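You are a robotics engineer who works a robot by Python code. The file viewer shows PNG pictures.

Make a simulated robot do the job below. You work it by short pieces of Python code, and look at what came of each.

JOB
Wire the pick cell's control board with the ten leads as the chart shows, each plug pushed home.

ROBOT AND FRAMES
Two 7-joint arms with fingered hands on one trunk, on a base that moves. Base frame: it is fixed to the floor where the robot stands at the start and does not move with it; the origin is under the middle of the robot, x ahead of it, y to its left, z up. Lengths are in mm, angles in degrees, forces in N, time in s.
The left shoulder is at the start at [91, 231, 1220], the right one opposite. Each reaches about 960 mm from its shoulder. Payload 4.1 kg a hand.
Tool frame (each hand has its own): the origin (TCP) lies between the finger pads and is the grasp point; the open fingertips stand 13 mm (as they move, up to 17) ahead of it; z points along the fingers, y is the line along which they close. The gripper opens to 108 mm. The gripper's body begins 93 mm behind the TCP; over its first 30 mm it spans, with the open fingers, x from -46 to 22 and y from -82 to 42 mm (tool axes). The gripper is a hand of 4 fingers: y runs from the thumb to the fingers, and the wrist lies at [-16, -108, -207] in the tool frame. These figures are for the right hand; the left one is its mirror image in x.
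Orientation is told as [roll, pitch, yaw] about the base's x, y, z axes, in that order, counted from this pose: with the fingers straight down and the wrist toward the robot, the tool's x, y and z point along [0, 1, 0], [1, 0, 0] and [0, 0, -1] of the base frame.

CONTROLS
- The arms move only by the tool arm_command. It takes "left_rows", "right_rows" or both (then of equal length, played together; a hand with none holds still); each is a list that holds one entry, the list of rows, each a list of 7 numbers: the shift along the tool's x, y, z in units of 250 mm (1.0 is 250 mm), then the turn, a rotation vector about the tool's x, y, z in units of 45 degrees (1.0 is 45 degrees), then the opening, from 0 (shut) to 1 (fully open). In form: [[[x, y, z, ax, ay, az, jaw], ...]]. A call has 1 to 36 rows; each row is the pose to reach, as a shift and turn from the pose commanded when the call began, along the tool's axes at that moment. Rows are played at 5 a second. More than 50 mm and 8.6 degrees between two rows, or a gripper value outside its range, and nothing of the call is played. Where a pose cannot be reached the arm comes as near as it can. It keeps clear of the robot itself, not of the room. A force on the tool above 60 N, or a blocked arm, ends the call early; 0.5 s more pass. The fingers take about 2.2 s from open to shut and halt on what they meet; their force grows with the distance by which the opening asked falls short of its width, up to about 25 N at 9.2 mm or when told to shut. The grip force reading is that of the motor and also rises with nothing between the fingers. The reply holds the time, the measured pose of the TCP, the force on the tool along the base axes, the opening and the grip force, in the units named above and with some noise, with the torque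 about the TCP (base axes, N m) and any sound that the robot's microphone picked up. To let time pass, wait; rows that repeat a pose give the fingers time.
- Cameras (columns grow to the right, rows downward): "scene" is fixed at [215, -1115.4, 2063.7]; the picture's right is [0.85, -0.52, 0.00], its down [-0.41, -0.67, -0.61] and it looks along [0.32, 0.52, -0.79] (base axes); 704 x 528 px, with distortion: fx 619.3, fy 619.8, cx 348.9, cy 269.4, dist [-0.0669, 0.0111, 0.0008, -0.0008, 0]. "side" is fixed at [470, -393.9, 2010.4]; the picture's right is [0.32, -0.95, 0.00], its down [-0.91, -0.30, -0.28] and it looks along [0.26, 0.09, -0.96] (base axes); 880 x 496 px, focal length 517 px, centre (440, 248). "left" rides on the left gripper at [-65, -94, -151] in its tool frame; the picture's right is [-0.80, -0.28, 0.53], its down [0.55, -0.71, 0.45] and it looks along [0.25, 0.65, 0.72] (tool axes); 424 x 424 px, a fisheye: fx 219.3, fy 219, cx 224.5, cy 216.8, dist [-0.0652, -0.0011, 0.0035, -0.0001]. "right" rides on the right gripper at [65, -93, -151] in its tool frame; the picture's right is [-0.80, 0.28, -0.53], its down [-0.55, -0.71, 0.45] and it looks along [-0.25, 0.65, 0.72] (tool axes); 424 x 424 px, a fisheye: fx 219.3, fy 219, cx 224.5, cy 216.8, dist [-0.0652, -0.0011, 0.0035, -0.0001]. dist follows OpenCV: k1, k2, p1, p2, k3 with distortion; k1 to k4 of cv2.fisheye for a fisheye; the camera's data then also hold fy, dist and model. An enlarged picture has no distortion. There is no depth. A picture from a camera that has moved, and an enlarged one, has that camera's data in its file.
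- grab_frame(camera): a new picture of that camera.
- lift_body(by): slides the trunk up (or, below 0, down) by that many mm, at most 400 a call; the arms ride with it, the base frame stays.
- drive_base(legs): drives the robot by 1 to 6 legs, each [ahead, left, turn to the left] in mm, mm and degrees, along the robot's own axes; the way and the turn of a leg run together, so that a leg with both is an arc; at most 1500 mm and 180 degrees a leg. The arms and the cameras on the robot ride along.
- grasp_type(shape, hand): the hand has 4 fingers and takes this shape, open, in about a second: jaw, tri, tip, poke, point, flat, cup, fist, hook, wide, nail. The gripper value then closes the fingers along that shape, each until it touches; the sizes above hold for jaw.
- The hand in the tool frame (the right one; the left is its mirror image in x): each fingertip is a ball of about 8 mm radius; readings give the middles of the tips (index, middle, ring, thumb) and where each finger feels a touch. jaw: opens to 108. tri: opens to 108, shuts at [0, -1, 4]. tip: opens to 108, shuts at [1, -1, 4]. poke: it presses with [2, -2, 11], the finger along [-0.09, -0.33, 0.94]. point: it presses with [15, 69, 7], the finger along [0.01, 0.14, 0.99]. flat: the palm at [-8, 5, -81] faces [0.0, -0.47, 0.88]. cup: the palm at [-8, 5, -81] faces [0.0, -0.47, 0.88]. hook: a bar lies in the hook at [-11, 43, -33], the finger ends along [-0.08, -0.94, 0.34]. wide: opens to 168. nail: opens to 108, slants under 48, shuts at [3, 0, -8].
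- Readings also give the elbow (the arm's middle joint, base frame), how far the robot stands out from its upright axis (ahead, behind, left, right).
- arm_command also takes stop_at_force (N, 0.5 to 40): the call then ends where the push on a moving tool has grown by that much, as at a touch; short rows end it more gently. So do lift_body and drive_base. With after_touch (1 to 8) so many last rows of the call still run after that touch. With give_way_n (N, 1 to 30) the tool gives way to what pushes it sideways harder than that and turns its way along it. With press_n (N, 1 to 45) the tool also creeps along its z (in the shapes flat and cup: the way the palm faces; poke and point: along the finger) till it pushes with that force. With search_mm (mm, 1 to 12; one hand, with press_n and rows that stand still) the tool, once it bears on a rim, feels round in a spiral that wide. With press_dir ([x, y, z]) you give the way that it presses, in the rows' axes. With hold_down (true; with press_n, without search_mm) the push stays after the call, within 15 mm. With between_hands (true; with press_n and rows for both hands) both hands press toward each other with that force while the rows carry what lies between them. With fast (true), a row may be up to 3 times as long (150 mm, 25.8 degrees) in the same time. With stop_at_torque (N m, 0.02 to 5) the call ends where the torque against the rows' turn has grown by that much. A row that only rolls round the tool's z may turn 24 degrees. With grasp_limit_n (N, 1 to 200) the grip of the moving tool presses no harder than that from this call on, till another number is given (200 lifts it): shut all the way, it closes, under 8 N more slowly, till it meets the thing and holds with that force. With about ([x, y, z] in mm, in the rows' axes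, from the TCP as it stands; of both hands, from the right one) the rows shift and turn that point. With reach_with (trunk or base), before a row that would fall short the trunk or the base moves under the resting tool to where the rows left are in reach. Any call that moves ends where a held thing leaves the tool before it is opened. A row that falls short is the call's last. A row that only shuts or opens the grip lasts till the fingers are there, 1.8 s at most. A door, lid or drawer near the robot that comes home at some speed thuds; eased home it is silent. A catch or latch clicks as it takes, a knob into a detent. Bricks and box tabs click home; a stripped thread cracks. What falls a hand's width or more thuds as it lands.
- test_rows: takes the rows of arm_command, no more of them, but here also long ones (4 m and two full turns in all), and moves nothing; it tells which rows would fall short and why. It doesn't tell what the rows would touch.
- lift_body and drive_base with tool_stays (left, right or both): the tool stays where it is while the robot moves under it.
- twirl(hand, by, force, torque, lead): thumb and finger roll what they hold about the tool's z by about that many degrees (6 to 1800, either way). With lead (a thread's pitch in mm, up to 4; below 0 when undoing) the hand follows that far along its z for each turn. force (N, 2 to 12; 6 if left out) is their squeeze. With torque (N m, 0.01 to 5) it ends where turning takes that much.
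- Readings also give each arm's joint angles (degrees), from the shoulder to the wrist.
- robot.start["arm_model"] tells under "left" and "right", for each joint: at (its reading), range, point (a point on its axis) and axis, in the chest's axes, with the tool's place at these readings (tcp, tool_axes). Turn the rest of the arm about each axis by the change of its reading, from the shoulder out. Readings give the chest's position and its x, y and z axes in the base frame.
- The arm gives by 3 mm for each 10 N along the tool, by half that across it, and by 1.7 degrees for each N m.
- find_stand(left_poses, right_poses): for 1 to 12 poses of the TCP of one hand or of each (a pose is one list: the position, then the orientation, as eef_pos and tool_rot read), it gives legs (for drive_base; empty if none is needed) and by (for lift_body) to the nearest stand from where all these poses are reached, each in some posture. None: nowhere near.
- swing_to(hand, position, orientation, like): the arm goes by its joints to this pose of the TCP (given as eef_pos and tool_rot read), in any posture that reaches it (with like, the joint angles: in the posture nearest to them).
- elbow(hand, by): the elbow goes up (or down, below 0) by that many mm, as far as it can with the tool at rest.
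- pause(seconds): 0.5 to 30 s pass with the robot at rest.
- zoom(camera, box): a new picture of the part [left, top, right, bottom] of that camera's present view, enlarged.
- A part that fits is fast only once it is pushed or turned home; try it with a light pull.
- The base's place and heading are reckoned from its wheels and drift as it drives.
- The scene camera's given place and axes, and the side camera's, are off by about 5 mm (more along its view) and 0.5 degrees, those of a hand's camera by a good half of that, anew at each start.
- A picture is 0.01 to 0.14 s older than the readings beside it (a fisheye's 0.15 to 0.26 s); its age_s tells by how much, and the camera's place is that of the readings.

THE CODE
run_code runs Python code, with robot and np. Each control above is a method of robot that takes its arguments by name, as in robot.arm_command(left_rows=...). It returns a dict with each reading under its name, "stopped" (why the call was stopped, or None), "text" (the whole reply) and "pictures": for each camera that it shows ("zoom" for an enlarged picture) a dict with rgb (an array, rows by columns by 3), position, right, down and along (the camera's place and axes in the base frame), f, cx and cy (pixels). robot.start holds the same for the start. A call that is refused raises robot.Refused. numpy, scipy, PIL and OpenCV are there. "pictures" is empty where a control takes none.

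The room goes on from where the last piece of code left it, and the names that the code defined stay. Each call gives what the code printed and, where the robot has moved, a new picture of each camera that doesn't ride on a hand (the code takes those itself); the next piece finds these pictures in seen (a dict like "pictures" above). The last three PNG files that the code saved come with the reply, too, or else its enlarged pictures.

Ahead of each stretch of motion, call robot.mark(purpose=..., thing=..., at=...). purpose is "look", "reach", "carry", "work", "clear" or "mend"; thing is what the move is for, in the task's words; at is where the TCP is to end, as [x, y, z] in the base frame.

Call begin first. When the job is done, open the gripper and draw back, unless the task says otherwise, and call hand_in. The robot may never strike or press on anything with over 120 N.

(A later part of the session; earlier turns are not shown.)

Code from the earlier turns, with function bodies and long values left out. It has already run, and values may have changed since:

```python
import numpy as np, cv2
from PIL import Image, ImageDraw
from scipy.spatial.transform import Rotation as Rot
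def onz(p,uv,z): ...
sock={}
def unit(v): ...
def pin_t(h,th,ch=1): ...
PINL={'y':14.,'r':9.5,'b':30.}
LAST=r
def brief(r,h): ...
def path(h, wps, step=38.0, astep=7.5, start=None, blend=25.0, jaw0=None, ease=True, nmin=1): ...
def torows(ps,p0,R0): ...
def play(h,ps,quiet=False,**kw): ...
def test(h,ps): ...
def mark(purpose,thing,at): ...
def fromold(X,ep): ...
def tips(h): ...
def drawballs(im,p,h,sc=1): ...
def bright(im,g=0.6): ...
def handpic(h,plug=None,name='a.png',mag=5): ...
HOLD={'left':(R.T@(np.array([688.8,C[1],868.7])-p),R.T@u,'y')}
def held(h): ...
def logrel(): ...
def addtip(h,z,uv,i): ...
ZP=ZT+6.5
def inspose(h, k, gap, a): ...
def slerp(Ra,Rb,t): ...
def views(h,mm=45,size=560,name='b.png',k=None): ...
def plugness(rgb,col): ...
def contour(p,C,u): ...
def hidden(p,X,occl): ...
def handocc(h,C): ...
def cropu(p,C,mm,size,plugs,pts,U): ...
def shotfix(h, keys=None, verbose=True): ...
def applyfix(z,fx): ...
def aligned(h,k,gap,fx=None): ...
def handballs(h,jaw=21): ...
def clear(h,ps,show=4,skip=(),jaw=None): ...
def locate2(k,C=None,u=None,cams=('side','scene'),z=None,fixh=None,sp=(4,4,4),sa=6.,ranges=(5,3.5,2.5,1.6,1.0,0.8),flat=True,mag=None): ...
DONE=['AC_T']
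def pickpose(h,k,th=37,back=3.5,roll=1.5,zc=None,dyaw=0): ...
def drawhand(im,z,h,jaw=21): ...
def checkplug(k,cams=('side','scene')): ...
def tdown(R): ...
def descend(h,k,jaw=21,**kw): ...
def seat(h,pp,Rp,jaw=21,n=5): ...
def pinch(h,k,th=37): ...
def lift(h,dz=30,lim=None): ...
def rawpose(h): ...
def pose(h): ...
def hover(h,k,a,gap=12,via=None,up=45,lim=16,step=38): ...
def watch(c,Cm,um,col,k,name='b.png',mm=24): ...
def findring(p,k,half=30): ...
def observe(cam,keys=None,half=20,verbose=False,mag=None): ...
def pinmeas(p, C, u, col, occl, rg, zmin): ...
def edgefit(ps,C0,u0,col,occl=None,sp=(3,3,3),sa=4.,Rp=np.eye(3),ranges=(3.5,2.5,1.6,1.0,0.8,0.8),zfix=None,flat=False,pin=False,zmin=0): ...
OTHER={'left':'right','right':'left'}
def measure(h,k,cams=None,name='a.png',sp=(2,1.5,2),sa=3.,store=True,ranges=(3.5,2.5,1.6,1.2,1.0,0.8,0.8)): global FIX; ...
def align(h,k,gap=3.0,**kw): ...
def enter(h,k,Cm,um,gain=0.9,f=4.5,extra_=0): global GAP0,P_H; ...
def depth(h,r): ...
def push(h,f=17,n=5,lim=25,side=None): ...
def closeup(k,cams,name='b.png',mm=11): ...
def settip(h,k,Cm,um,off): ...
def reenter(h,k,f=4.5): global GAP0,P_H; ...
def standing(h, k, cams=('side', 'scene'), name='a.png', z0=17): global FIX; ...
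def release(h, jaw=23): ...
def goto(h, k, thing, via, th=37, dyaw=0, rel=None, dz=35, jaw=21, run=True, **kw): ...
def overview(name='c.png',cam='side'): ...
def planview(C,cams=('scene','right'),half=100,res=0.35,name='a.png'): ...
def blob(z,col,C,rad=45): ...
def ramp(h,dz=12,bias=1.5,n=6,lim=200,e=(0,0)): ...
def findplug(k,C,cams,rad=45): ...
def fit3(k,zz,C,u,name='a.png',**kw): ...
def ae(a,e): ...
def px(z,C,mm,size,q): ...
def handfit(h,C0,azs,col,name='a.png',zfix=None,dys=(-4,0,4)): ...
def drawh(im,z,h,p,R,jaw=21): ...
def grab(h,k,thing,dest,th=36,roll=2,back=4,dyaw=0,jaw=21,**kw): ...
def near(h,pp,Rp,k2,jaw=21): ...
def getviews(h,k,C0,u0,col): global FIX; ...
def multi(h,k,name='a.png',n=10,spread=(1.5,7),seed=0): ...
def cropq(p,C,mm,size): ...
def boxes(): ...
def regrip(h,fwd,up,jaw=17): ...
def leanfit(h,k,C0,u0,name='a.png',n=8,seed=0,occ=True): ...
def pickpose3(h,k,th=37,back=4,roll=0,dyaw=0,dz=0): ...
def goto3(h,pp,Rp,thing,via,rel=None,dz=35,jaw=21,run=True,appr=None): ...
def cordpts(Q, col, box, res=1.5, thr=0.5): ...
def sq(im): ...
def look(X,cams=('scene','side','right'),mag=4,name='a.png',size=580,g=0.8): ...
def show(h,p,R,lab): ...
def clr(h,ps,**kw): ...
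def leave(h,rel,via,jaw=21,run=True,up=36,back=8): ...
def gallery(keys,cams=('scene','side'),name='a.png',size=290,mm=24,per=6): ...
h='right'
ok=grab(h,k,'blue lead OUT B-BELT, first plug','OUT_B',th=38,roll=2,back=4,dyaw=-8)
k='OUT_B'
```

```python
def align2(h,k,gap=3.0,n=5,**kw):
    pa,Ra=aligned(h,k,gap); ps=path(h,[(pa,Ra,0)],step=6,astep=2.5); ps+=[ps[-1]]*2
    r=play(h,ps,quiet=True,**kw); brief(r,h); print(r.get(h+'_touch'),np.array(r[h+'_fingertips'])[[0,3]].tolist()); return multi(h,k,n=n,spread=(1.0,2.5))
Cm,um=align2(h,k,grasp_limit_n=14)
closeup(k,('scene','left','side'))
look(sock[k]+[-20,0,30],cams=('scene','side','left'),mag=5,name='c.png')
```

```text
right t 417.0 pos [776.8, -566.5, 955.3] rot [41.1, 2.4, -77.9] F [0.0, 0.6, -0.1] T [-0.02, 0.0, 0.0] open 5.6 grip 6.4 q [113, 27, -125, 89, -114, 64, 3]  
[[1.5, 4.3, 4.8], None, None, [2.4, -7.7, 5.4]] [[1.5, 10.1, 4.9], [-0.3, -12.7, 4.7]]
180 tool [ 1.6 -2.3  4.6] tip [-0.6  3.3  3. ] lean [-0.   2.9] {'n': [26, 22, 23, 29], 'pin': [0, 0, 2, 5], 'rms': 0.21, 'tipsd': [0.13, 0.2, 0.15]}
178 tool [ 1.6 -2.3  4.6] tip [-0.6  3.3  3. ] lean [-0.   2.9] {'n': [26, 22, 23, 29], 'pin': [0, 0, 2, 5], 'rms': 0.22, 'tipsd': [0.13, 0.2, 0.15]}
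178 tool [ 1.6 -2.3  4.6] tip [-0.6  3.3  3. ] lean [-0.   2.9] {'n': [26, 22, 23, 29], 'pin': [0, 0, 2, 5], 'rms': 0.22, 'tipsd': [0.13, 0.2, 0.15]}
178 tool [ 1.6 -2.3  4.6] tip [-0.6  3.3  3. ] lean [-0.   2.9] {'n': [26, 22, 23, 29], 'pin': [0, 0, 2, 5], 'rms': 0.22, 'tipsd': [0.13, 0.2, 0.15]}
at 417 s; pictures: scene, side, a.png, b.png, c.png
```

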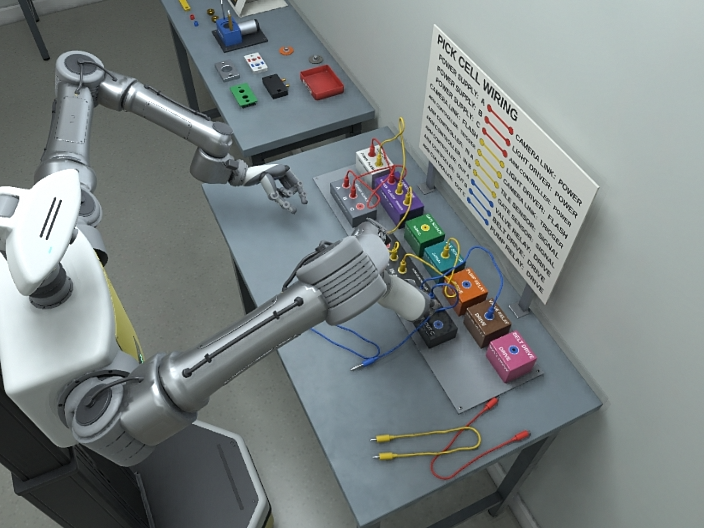

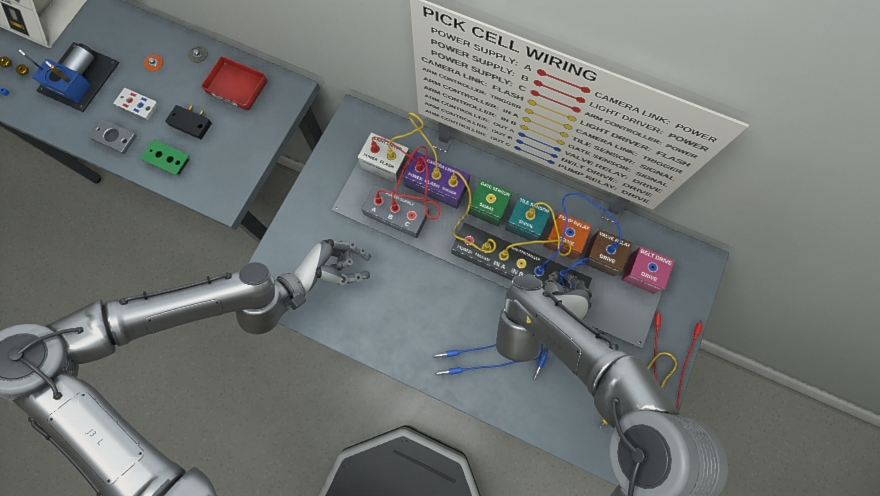

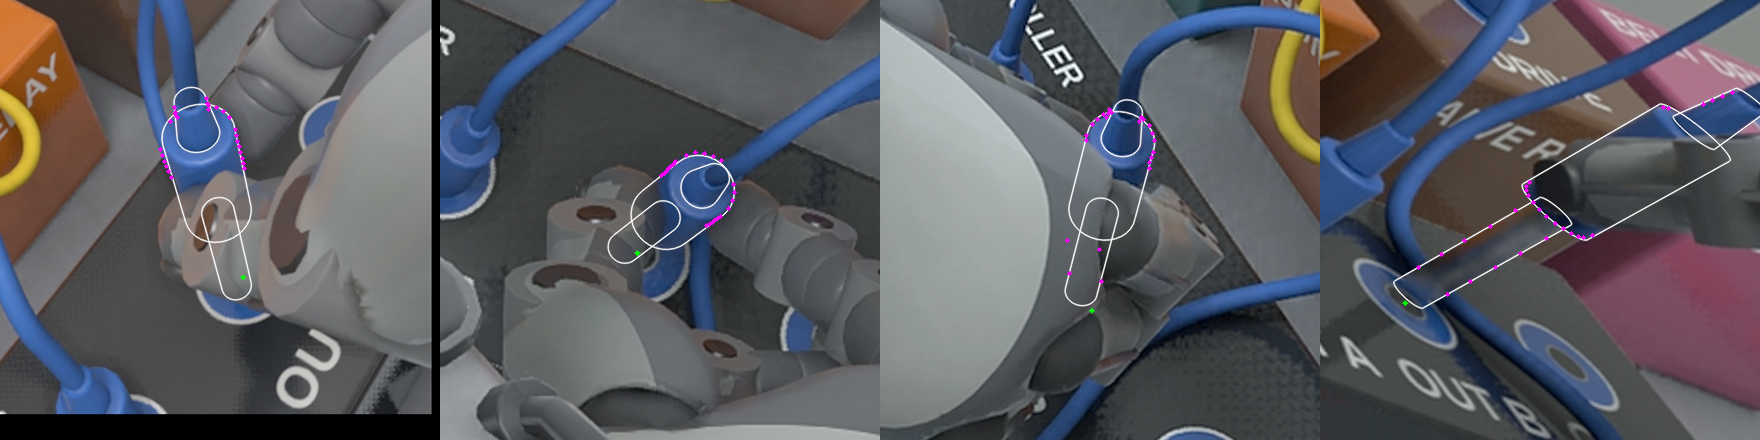

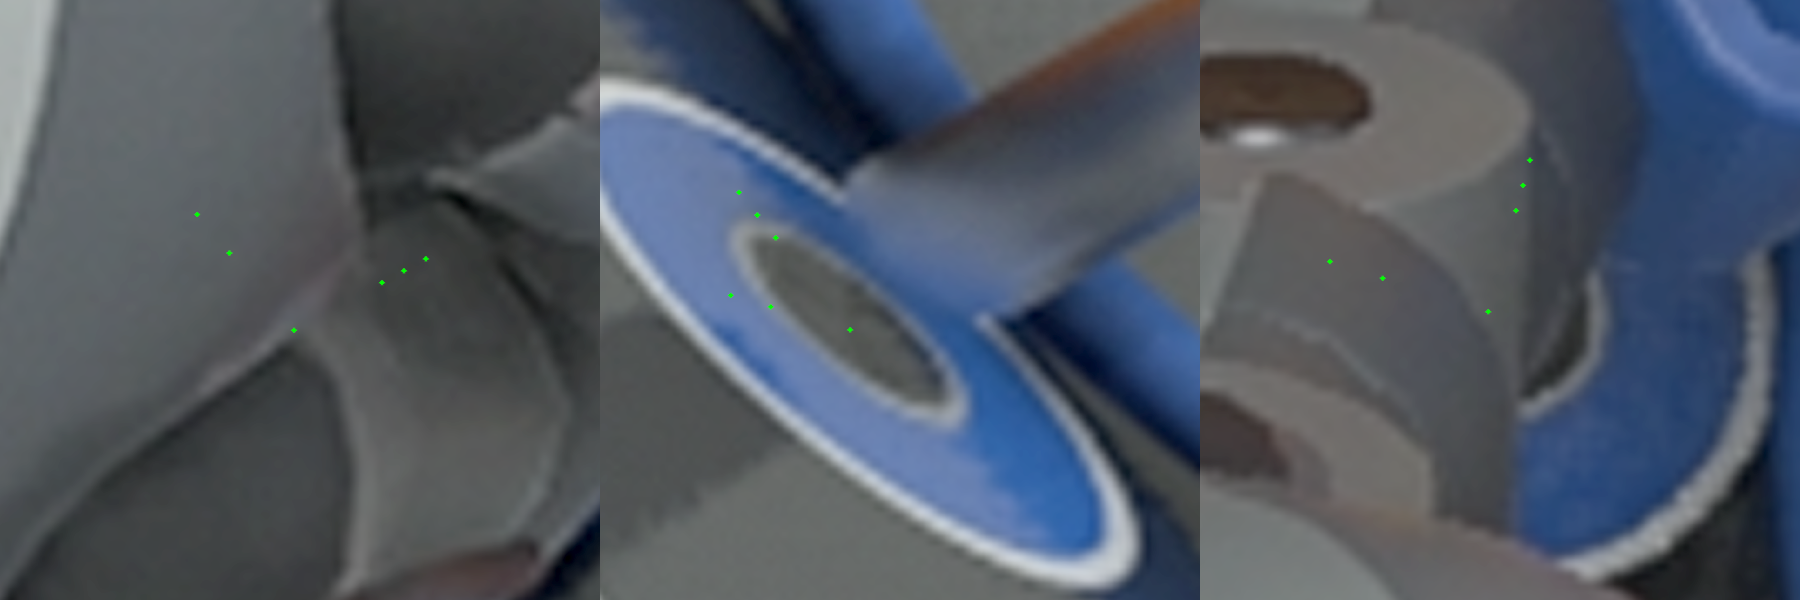

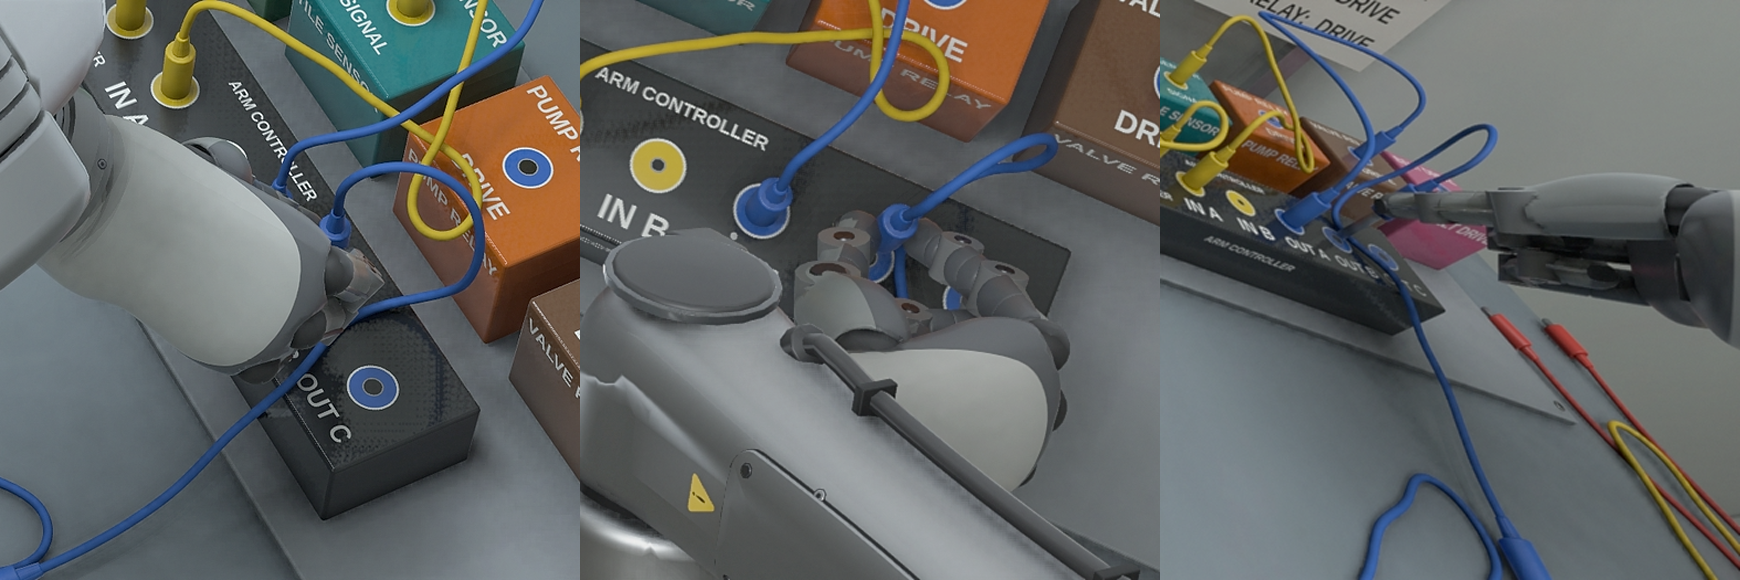

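```python
print(HOLD[h])
Cm,um=align2(h,k,gap=2.0)
closeup(k,('scene','left','side'))
```

```text
(array([ 1.6, -2.3,  4.6]), array([-0.6, -0. ,  0.8]), 'b')
right t 417.8 pos [777.2, -567.0, 954.0] rot [40.4, -0.3, -77.8] F [0.1, 0.5, 0.1] T [-0.03, -0.02, 0.02] open 5.6 grip 6.0 q [113, 26, -126, 88, -114, 66, 2]  
[[1.5, 5.0, 4.5], None, None, [1.8, -6.7, 4.7]] [[1.5, 10.1, 4.9], [-0.3, -12.7, 4.7]]
203 tool [ 1.6 -1.6  4.7] tip [ 1.7 -2.5  1.2] lean [ 1.6 -2.9] {'n': [20, 24, 24, 24], 'pin': [0, 1, 3, 4], 'rms': 0.11, 'tipsd': [0.12, 0.15, 0.16]}
203 tool [ 1.6 -1.6  4.7] tip [ 1.7 -2.4  1.2] lean [ 1.6 -2.8] {'n': [20, 24, 24, 24], 'pin': [0, 1, 3, 4], 'rms': 0.11, 'tipsd': [0.12, 0.15, 0.15]}
203 tool [ 1.6 -1.6  4.7] tip [ 1.7 -2.5  1.2] lean [ 1.6 -2.8] {'n': [20, 24, 24, 24], 'pin': [0, 1, 3, 4], 'rms': 0.11, 'tipsd': [0.12, 0.15, 0.16]}
197 tool [ 1.6 -1.6  4.7] tip [ 1.7 -2.6  1.2] lean [ 1.6 -3. ] {'n': [20, 22, 24, 24], 'pin': [0, 0, 3, 4], 'rms': 0.1, 'tipsd': [0.12, 0.18, 0.16]}
at 418 s; pictures: scene, side, a.png, b.png
```

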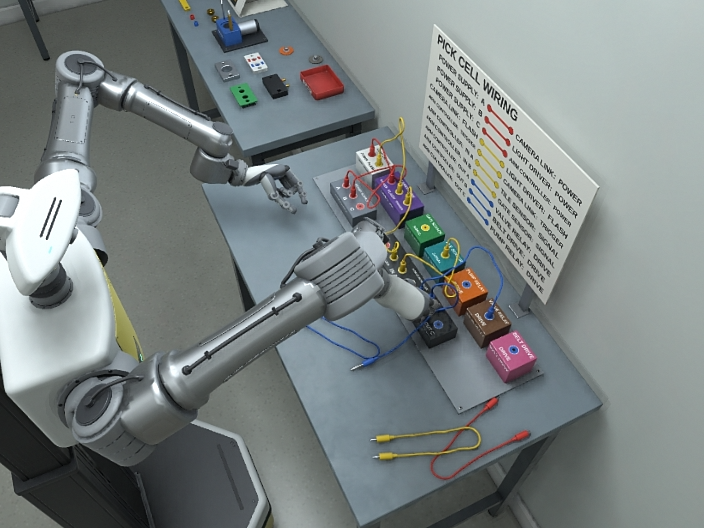

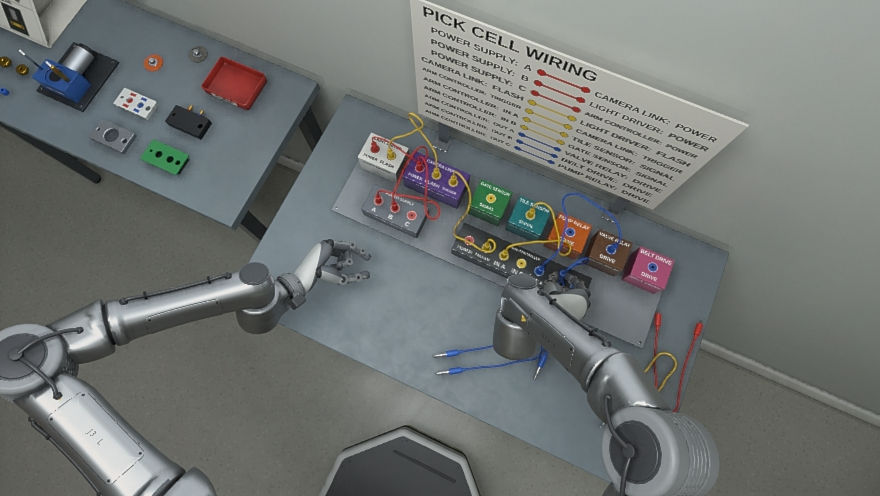

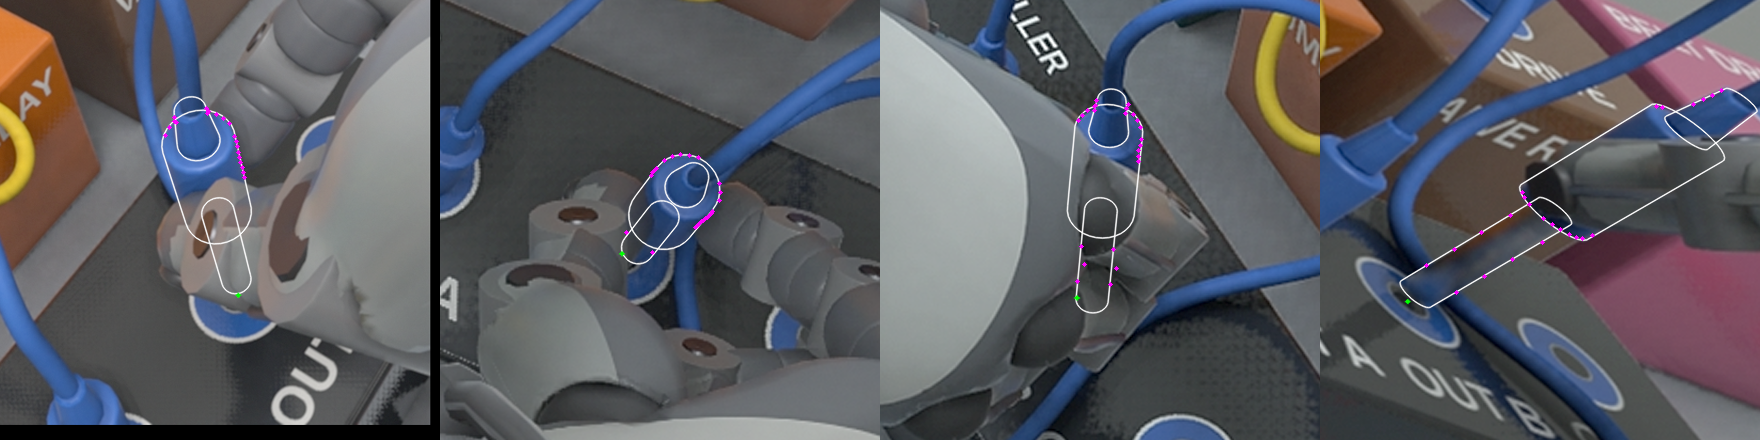

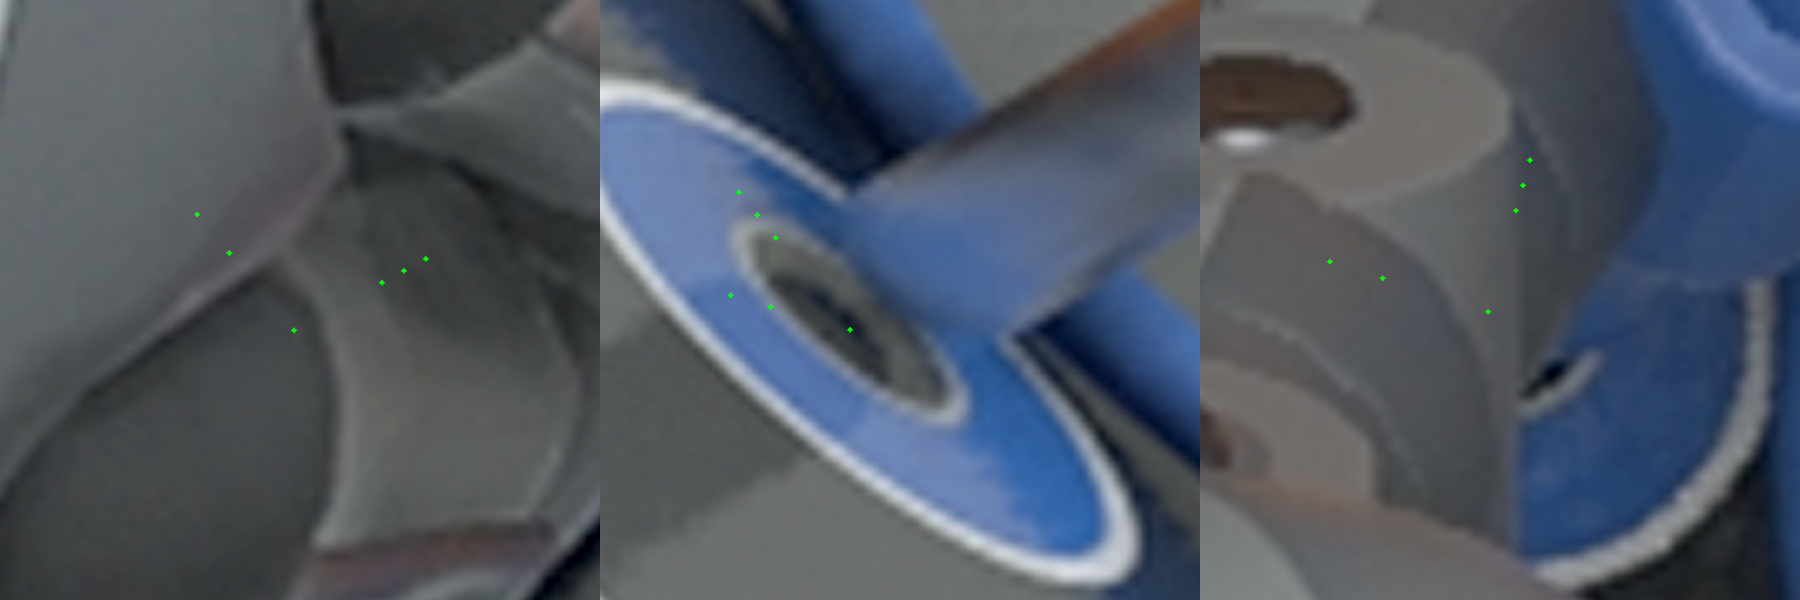

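```python
C0,u0,col=held(h); ps=getviews(h,k,C0,u0,col); Rc,t,p=FIX; R=Rc@pose(h)[1]; c,ut,col=HOLD[h]; C0=p+t+R@c; u0=R@ut
print('FIX',t,np.degrees(Rot.from_matrix(Rc).as_rotvec()))
for ly in(-3,0,3):
    u1=unit(np.array([0.01,np.radians(ly),-1]))
    o=edgefit(ps,C0,u1,col,lambda C:handocc(h,C-R@ut*3.),sp=(3,3,3),sa=8,Rp=R,ranges=(2,1.5,1.2,1.0,0.8,0.8),pin=False,zmin=sock[k][2])
    print('tool',R.T@(o[0]-p-t),'tip',o[0]+o[1]*(13+PINL[col])-sock[k],'lean',np.degrees(o[1][:2]),o[2])
C,u,info,U=o
ims=[bright(cropu(z,C+u*6,22,800,[(C,u,col)],[sock[k]],a),0.65) for z,a in zip(ps,U)]
Image.fromarray(np.hstack(ims[:2])).save('a.png'); Image.fromarray(np.hstack(ims[2:])).save('b.png')
```

```text
FIX [-0.5 -0.9  0.5] [0.  0.  0.1]
tool [ 1.6 -2.   4.4] tip [ 0.3 -0.7  1.3] lean [ 0.1 -0.9] {'n': [22, 22, 19, 17], 'pin': [], 'rms': 0.12, 'tipsd': [0.79, 0.89, 0.17]}
tool [ 1.6 -2.   4.4] tip [ 0.3 -0.7  1.3] lean [ 0.1 -0.9] {'n': [22, 22, 18, 17], 'pin': [], 'rms': 0.11, 'tipsd': [0.8, 0.92, 0.18]}
tool [ 1.6 -2.1  4.4] tip [ 0.3 -0.5  1.3] lean [ 0.  -0.7] {'n': [21, 22, 19, 16], 'pin': [], 'rms': 0.12, 'tipsd': [0.88, 0.95, 0.21]}
at 418 s; pictures: a.png, b.png
```

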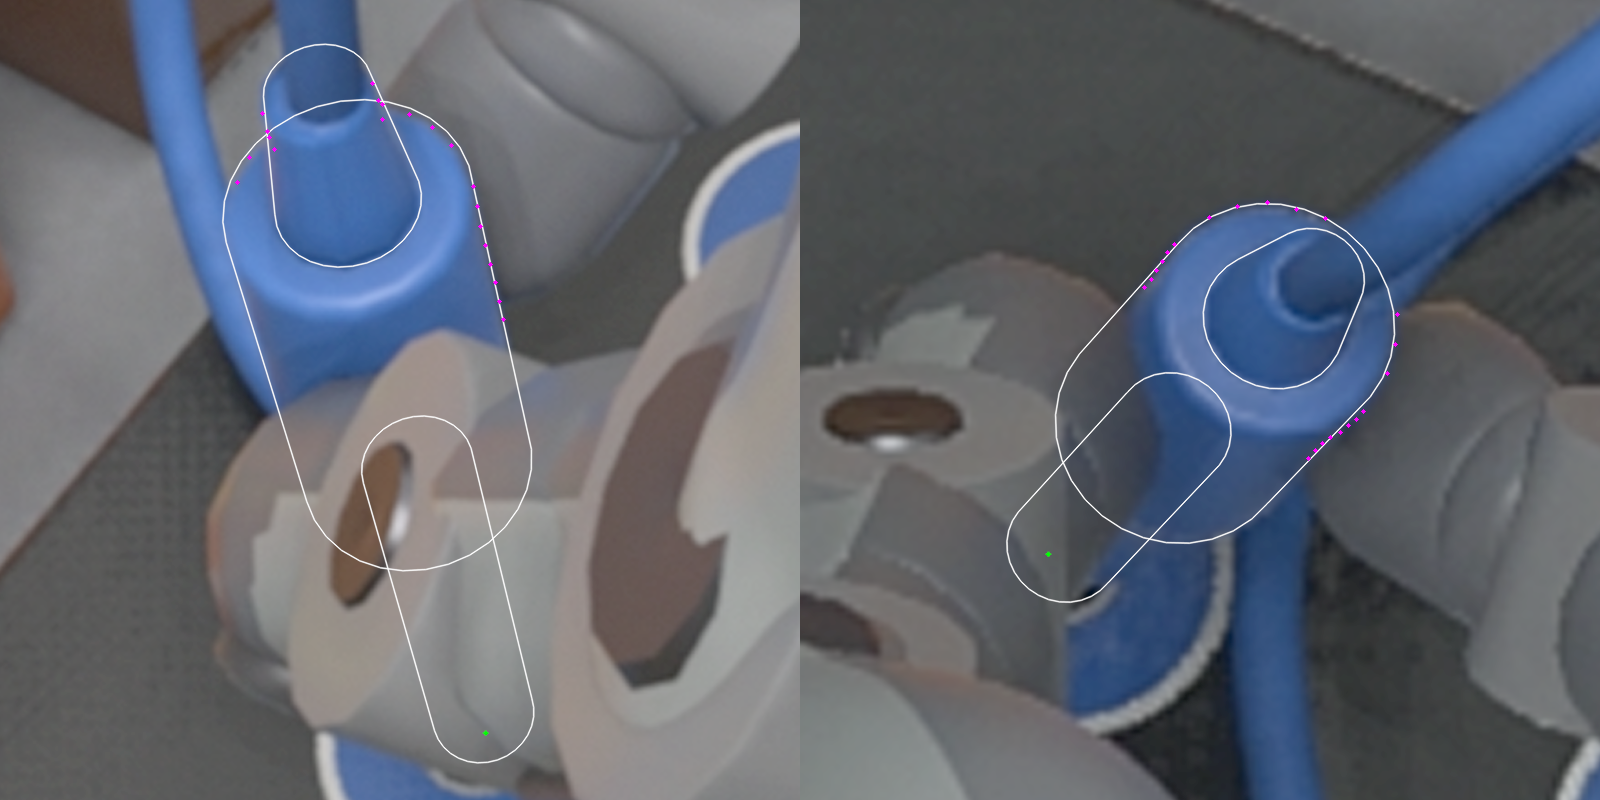

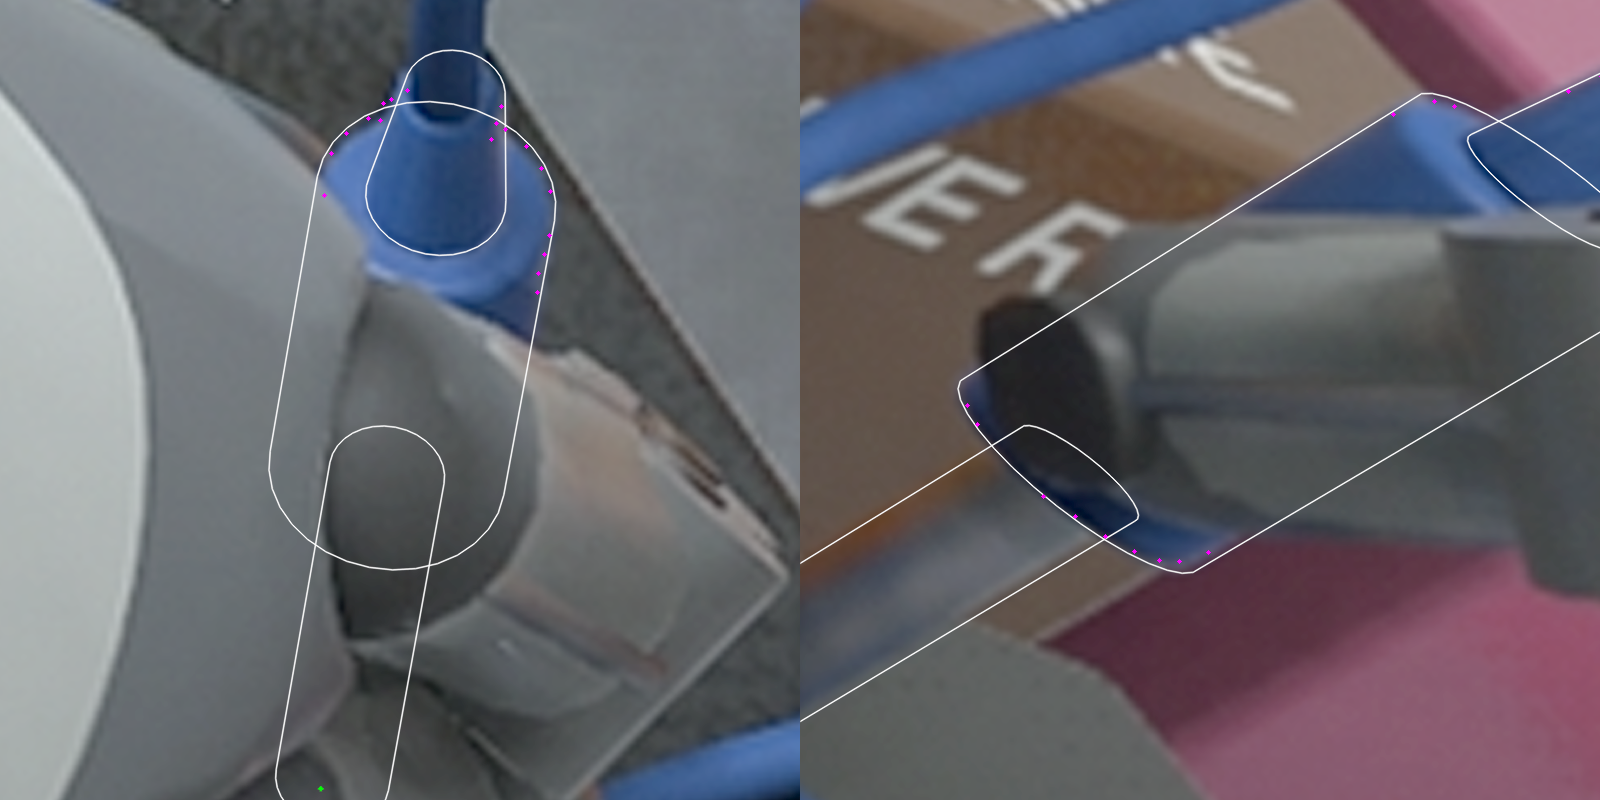

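```python
Cm,um=C,unit(np.array([0.001,-0.014,-1])); HOLD[h]=(R.T@(C-p-t),R.T@um,'b')
mark('work','blue lead OUT B-BELT, plug into ARM CONTROLLER OUT B',pose(h)[0]+[0,0,-32])
r=enter(h,k,Cm,um,gain=0.8); dp=depth(h,r)
C,d=standing(h,k,cams=('side','scene','left'),z0=13+30-dp)
closeup(k,('left','side'))
```

```text
right t 420.6 pos [776.2, -564.5, 938.9] rot [40.3, -0.3, -77.9] F [0.4, 0.7, -3.6] T [0.06, 0.04, 0.05] open 5.4 grip 11.4 q [112, 25, -126, 87, -115, 66, 3] STOP stopped in row 11 (right hand): the force on the tool changed by as much as was asked; the commanded pose now lies on the row's line, as far along as the tool got
 depth by arm 14.3 shift [-0.6  2. ] touch [[2.0, 6.5, 5.5], None, None, [1.4, -7.2, 5.5]] heard None mean None
 depth by arm 14.3 shift [-0.6  2. ] touch [[2.0, 6.5, 5.5], None, None, [1.4, -7.2, 5.5]] heard None mean None
gap under shoulder 16.2 off [ 1.  -0.2] | plug from pinch: forward 1.6 side -0.5 up -0.1 [26, 26, 21, 21]
at 421 s; pictures: scene, side, a.png, b.png
```

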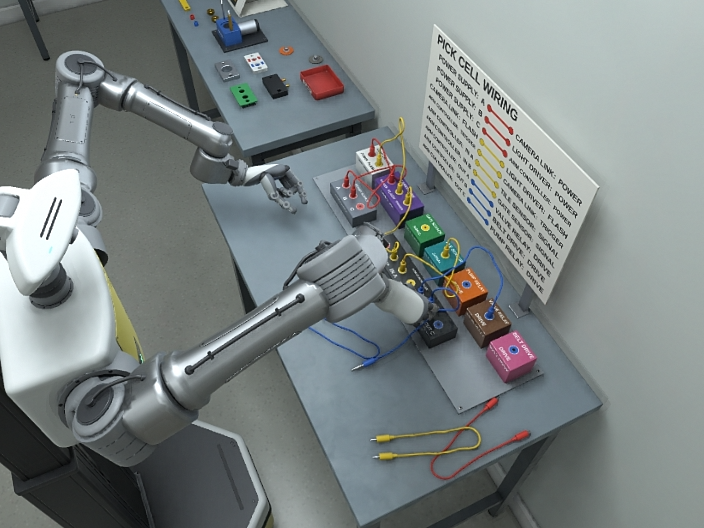

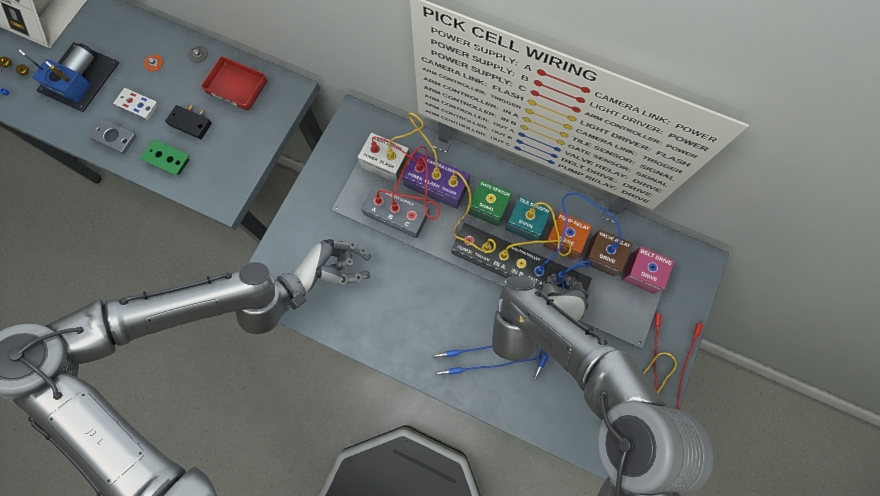

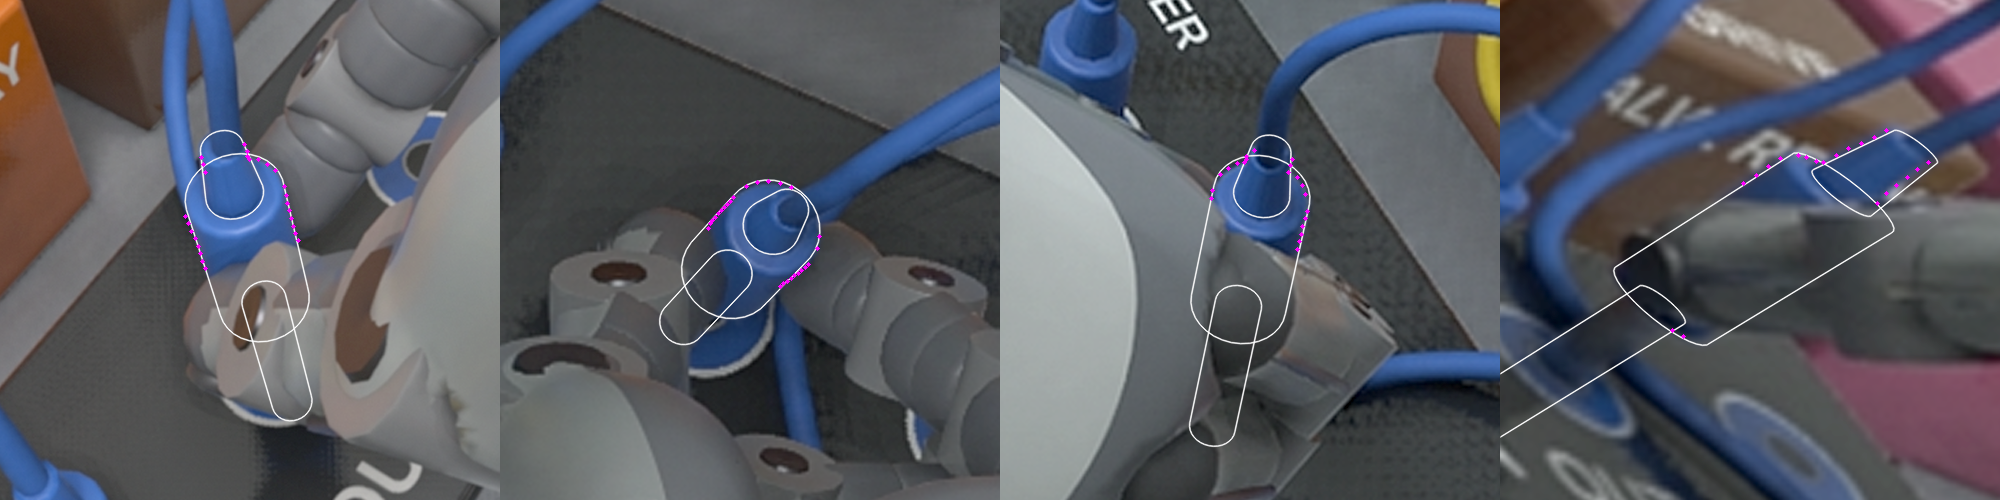

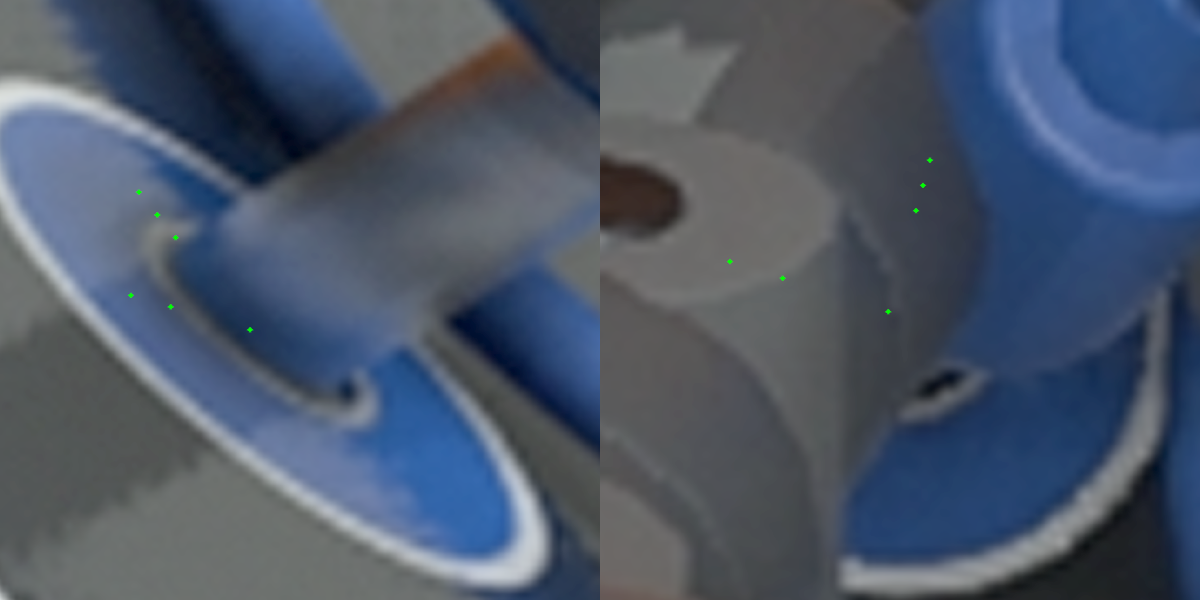

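```python
r=ramp(h,19,0.8,8); print(np.array(r['right_fingertips'])[[0,3]].tolist())
C,d=standing(h,k,cams=('side','scene','left'),z0=13+5)
```

```text
right t 422.9 pos [775.8, -566.6, 926.5] rot [40.8, -0.3, -78.1] F [-6.8, -0.4, 12.9] T [0.01, -0.04, 0.01] open 4.9 grip 24.9 q [110, 24, -126, 86, -116, 66, 4]  
 depth by arm 26.0 shift [-1.1  0.8] touch [[3.0, 5.4, 4.6], None, None, [1.1, -7.3, 5.9]] heard None mean None
[[1.1, 8.6, 4.1], [1.1, -11.1, 3.3]]
gap under shoulder 6.9 off [0.7 0.2] | plug from pinch: forward 2.1 side -0.7 up 1.9 [24, 28, 25, 2]
at 423 s; pictures: scene, side, a.png
```

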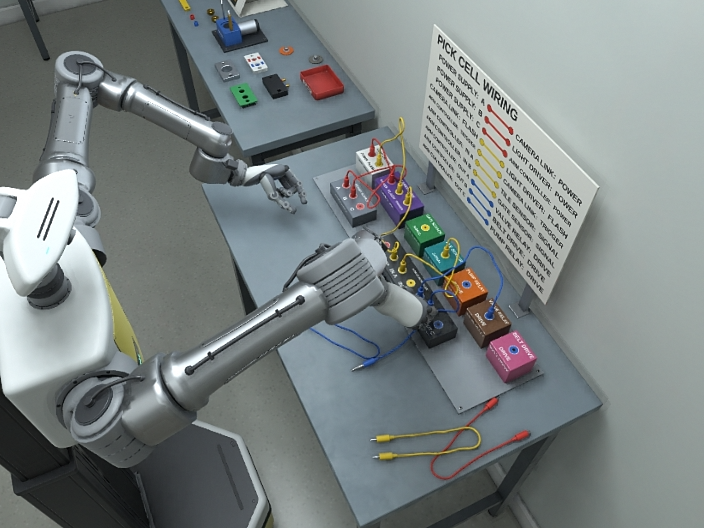

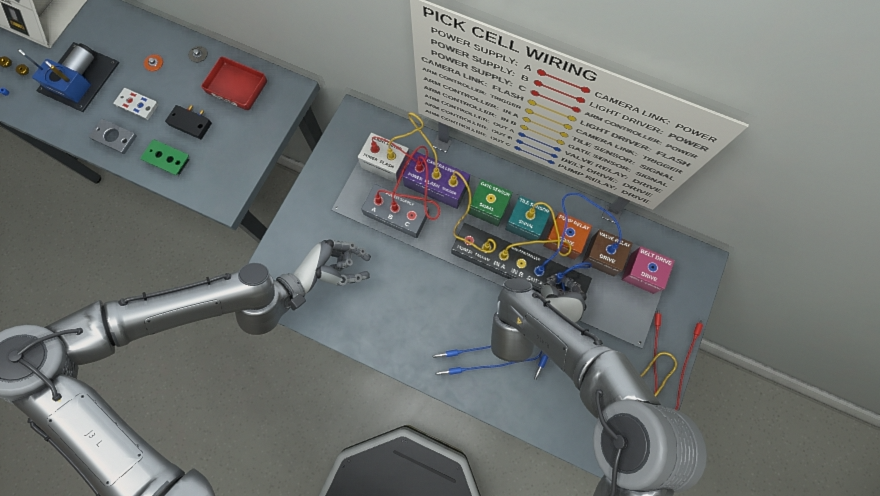

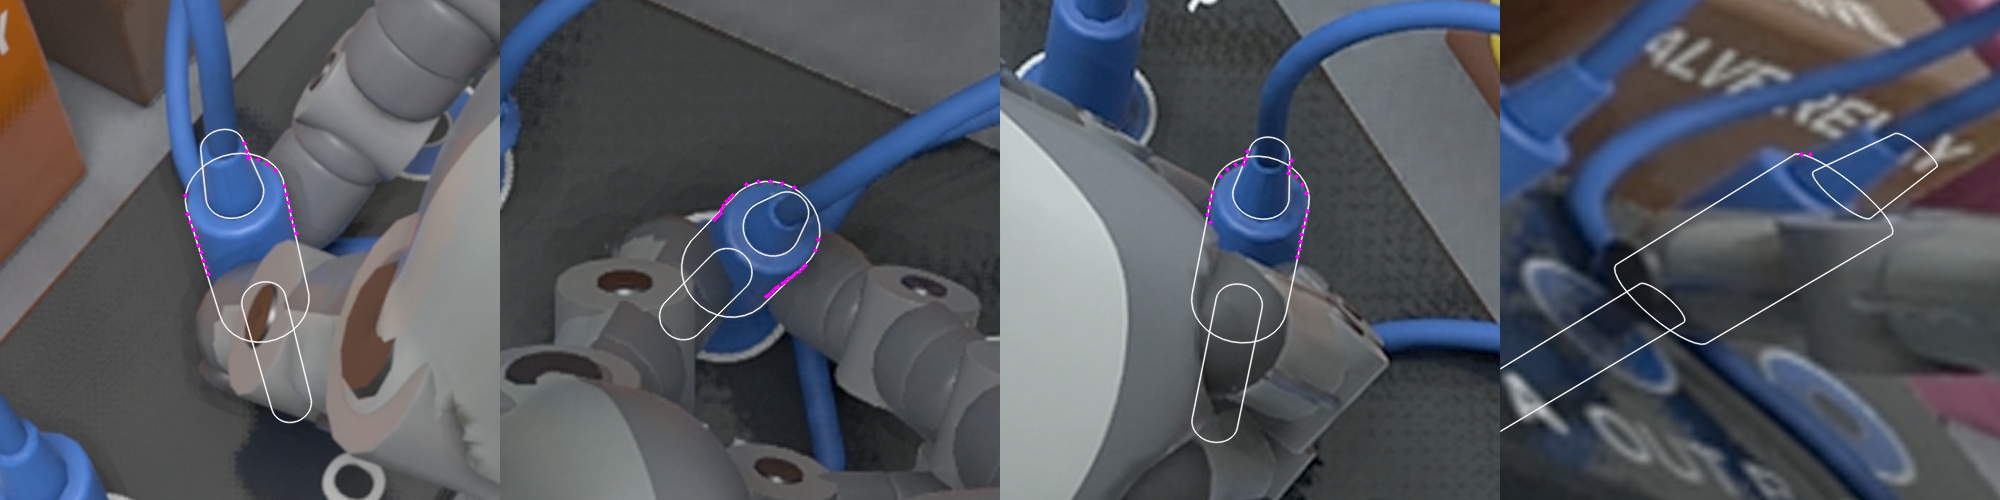

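```python
r=ramp(h,12.5,1.3,6); print(np.array(r['right_fingertips'])[[0,3]].tolist())
C,d=standing(h,k,cams=('side','scene'),z0=13+1)
closeup(k,('left','side'),mm=16)
```

```text
right t 424.8 pos [775.3, -567.3, 919.2] rot [41.1, -0.4, -77.8] F [-9.1, 0.7, 24.6] T [0.04, -0.1, 0.02] open 5.0 grip 25.2 q [109, 23, -126, 86, -117, 65, 5]  
 depth by arm 33.0 shift [-1.4  0.5] touch [[3.1, 4.4, 4.7], None, None, [2.2, -6.8, 5.4]] heard snap mean None
[[1.6, 8.9, 3.9], [1.1, -11.1, 3.3]]
gap under shoulder 0.7 off [0.8 0.1] | plug from pinch: forward 2.3 side -1.0 up 2.9 [26, 28, 28]
at 425 s; pictures: scene, side, a.png, b.png
```

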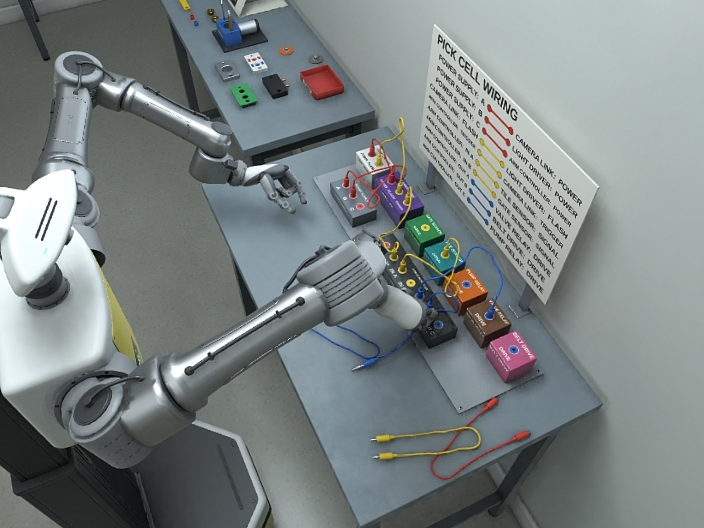

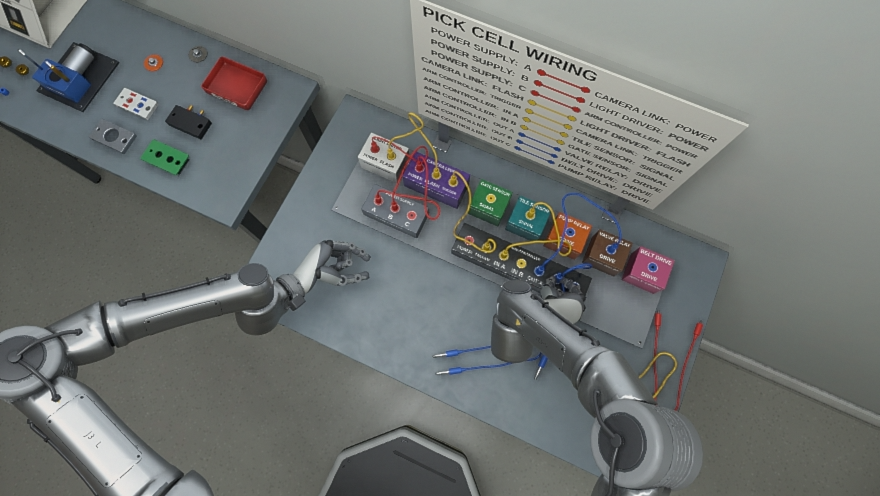

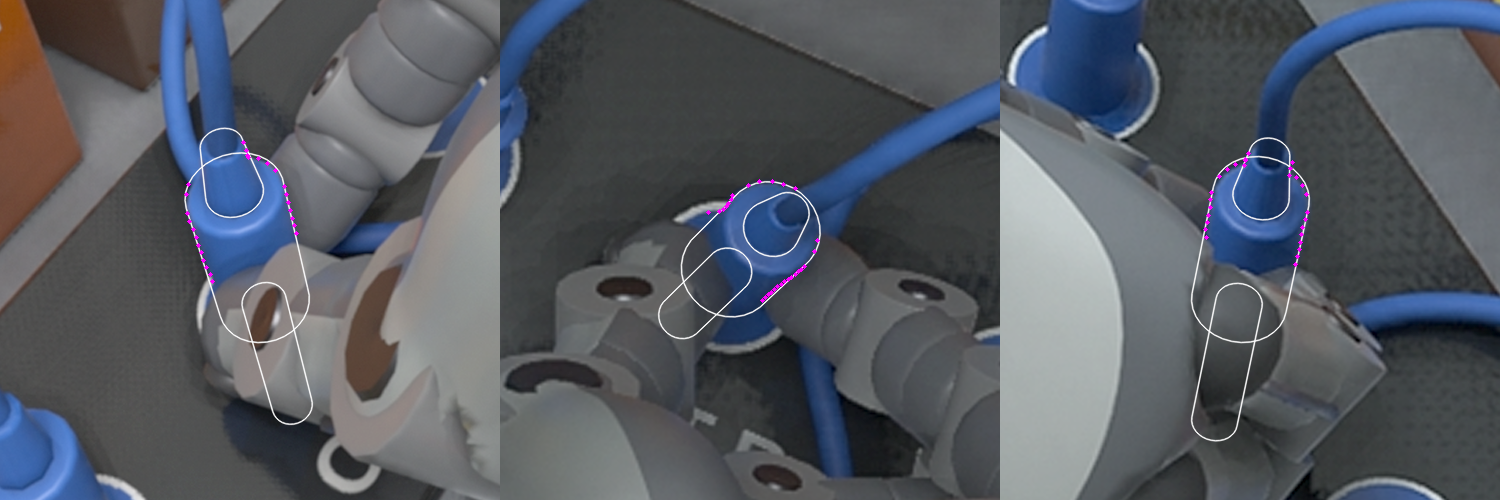

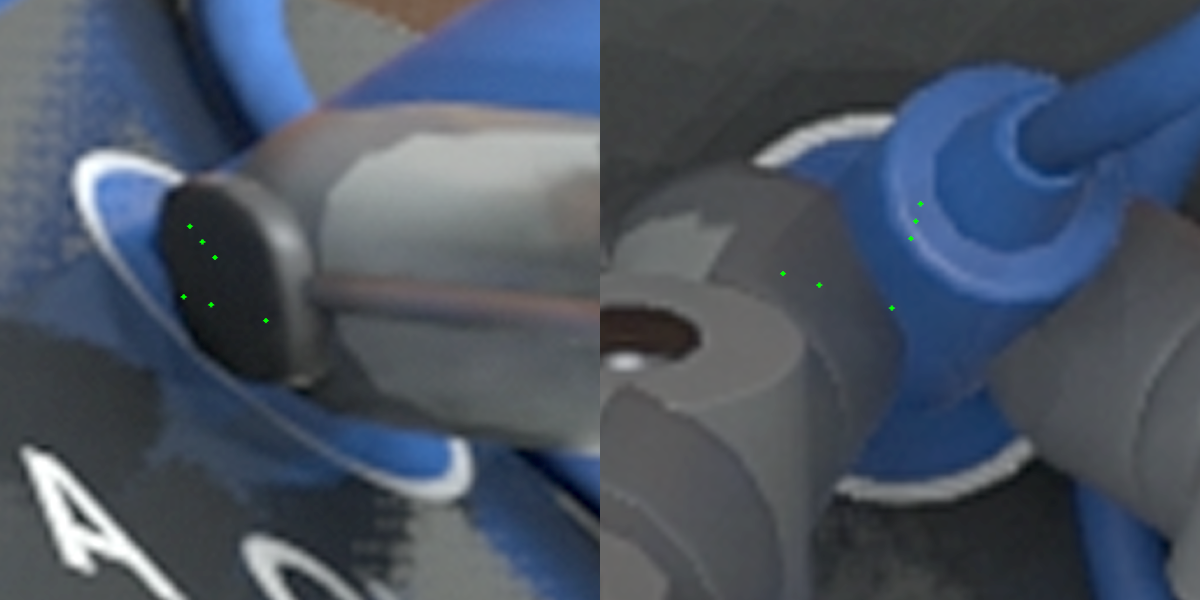

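```python
DONE.append('OUT_B')
X0=onz(seen['side'],(541,363),ZP); print(X0)
X0=np.ravel(X0)
planview(X0,cams=('side','scene'),half=70,res=0.18,name='b.png')
X,zz=findplug('B3a',X0,('side','scene'),rad=25); print(X)
o=fit3('B3a',zz,X,[ae(178,0)])
```

```text
[[ 604.5 -579.4  866.9]]
blob [ 606.1 -589.3  872.3] [2.2 2.2]
[ 606.1 -589.3  872.3]
B3a [ 604.8 -589.7  871.2] az 174.1 el -1.7 tip z 9.6 {'n': [41, 51], 'pin': [5, 5], 'rms': 0.13, 'tipsd': [0.14, 0.13, 0.34]}
at 425 s; pictures: b.png, a.png
```

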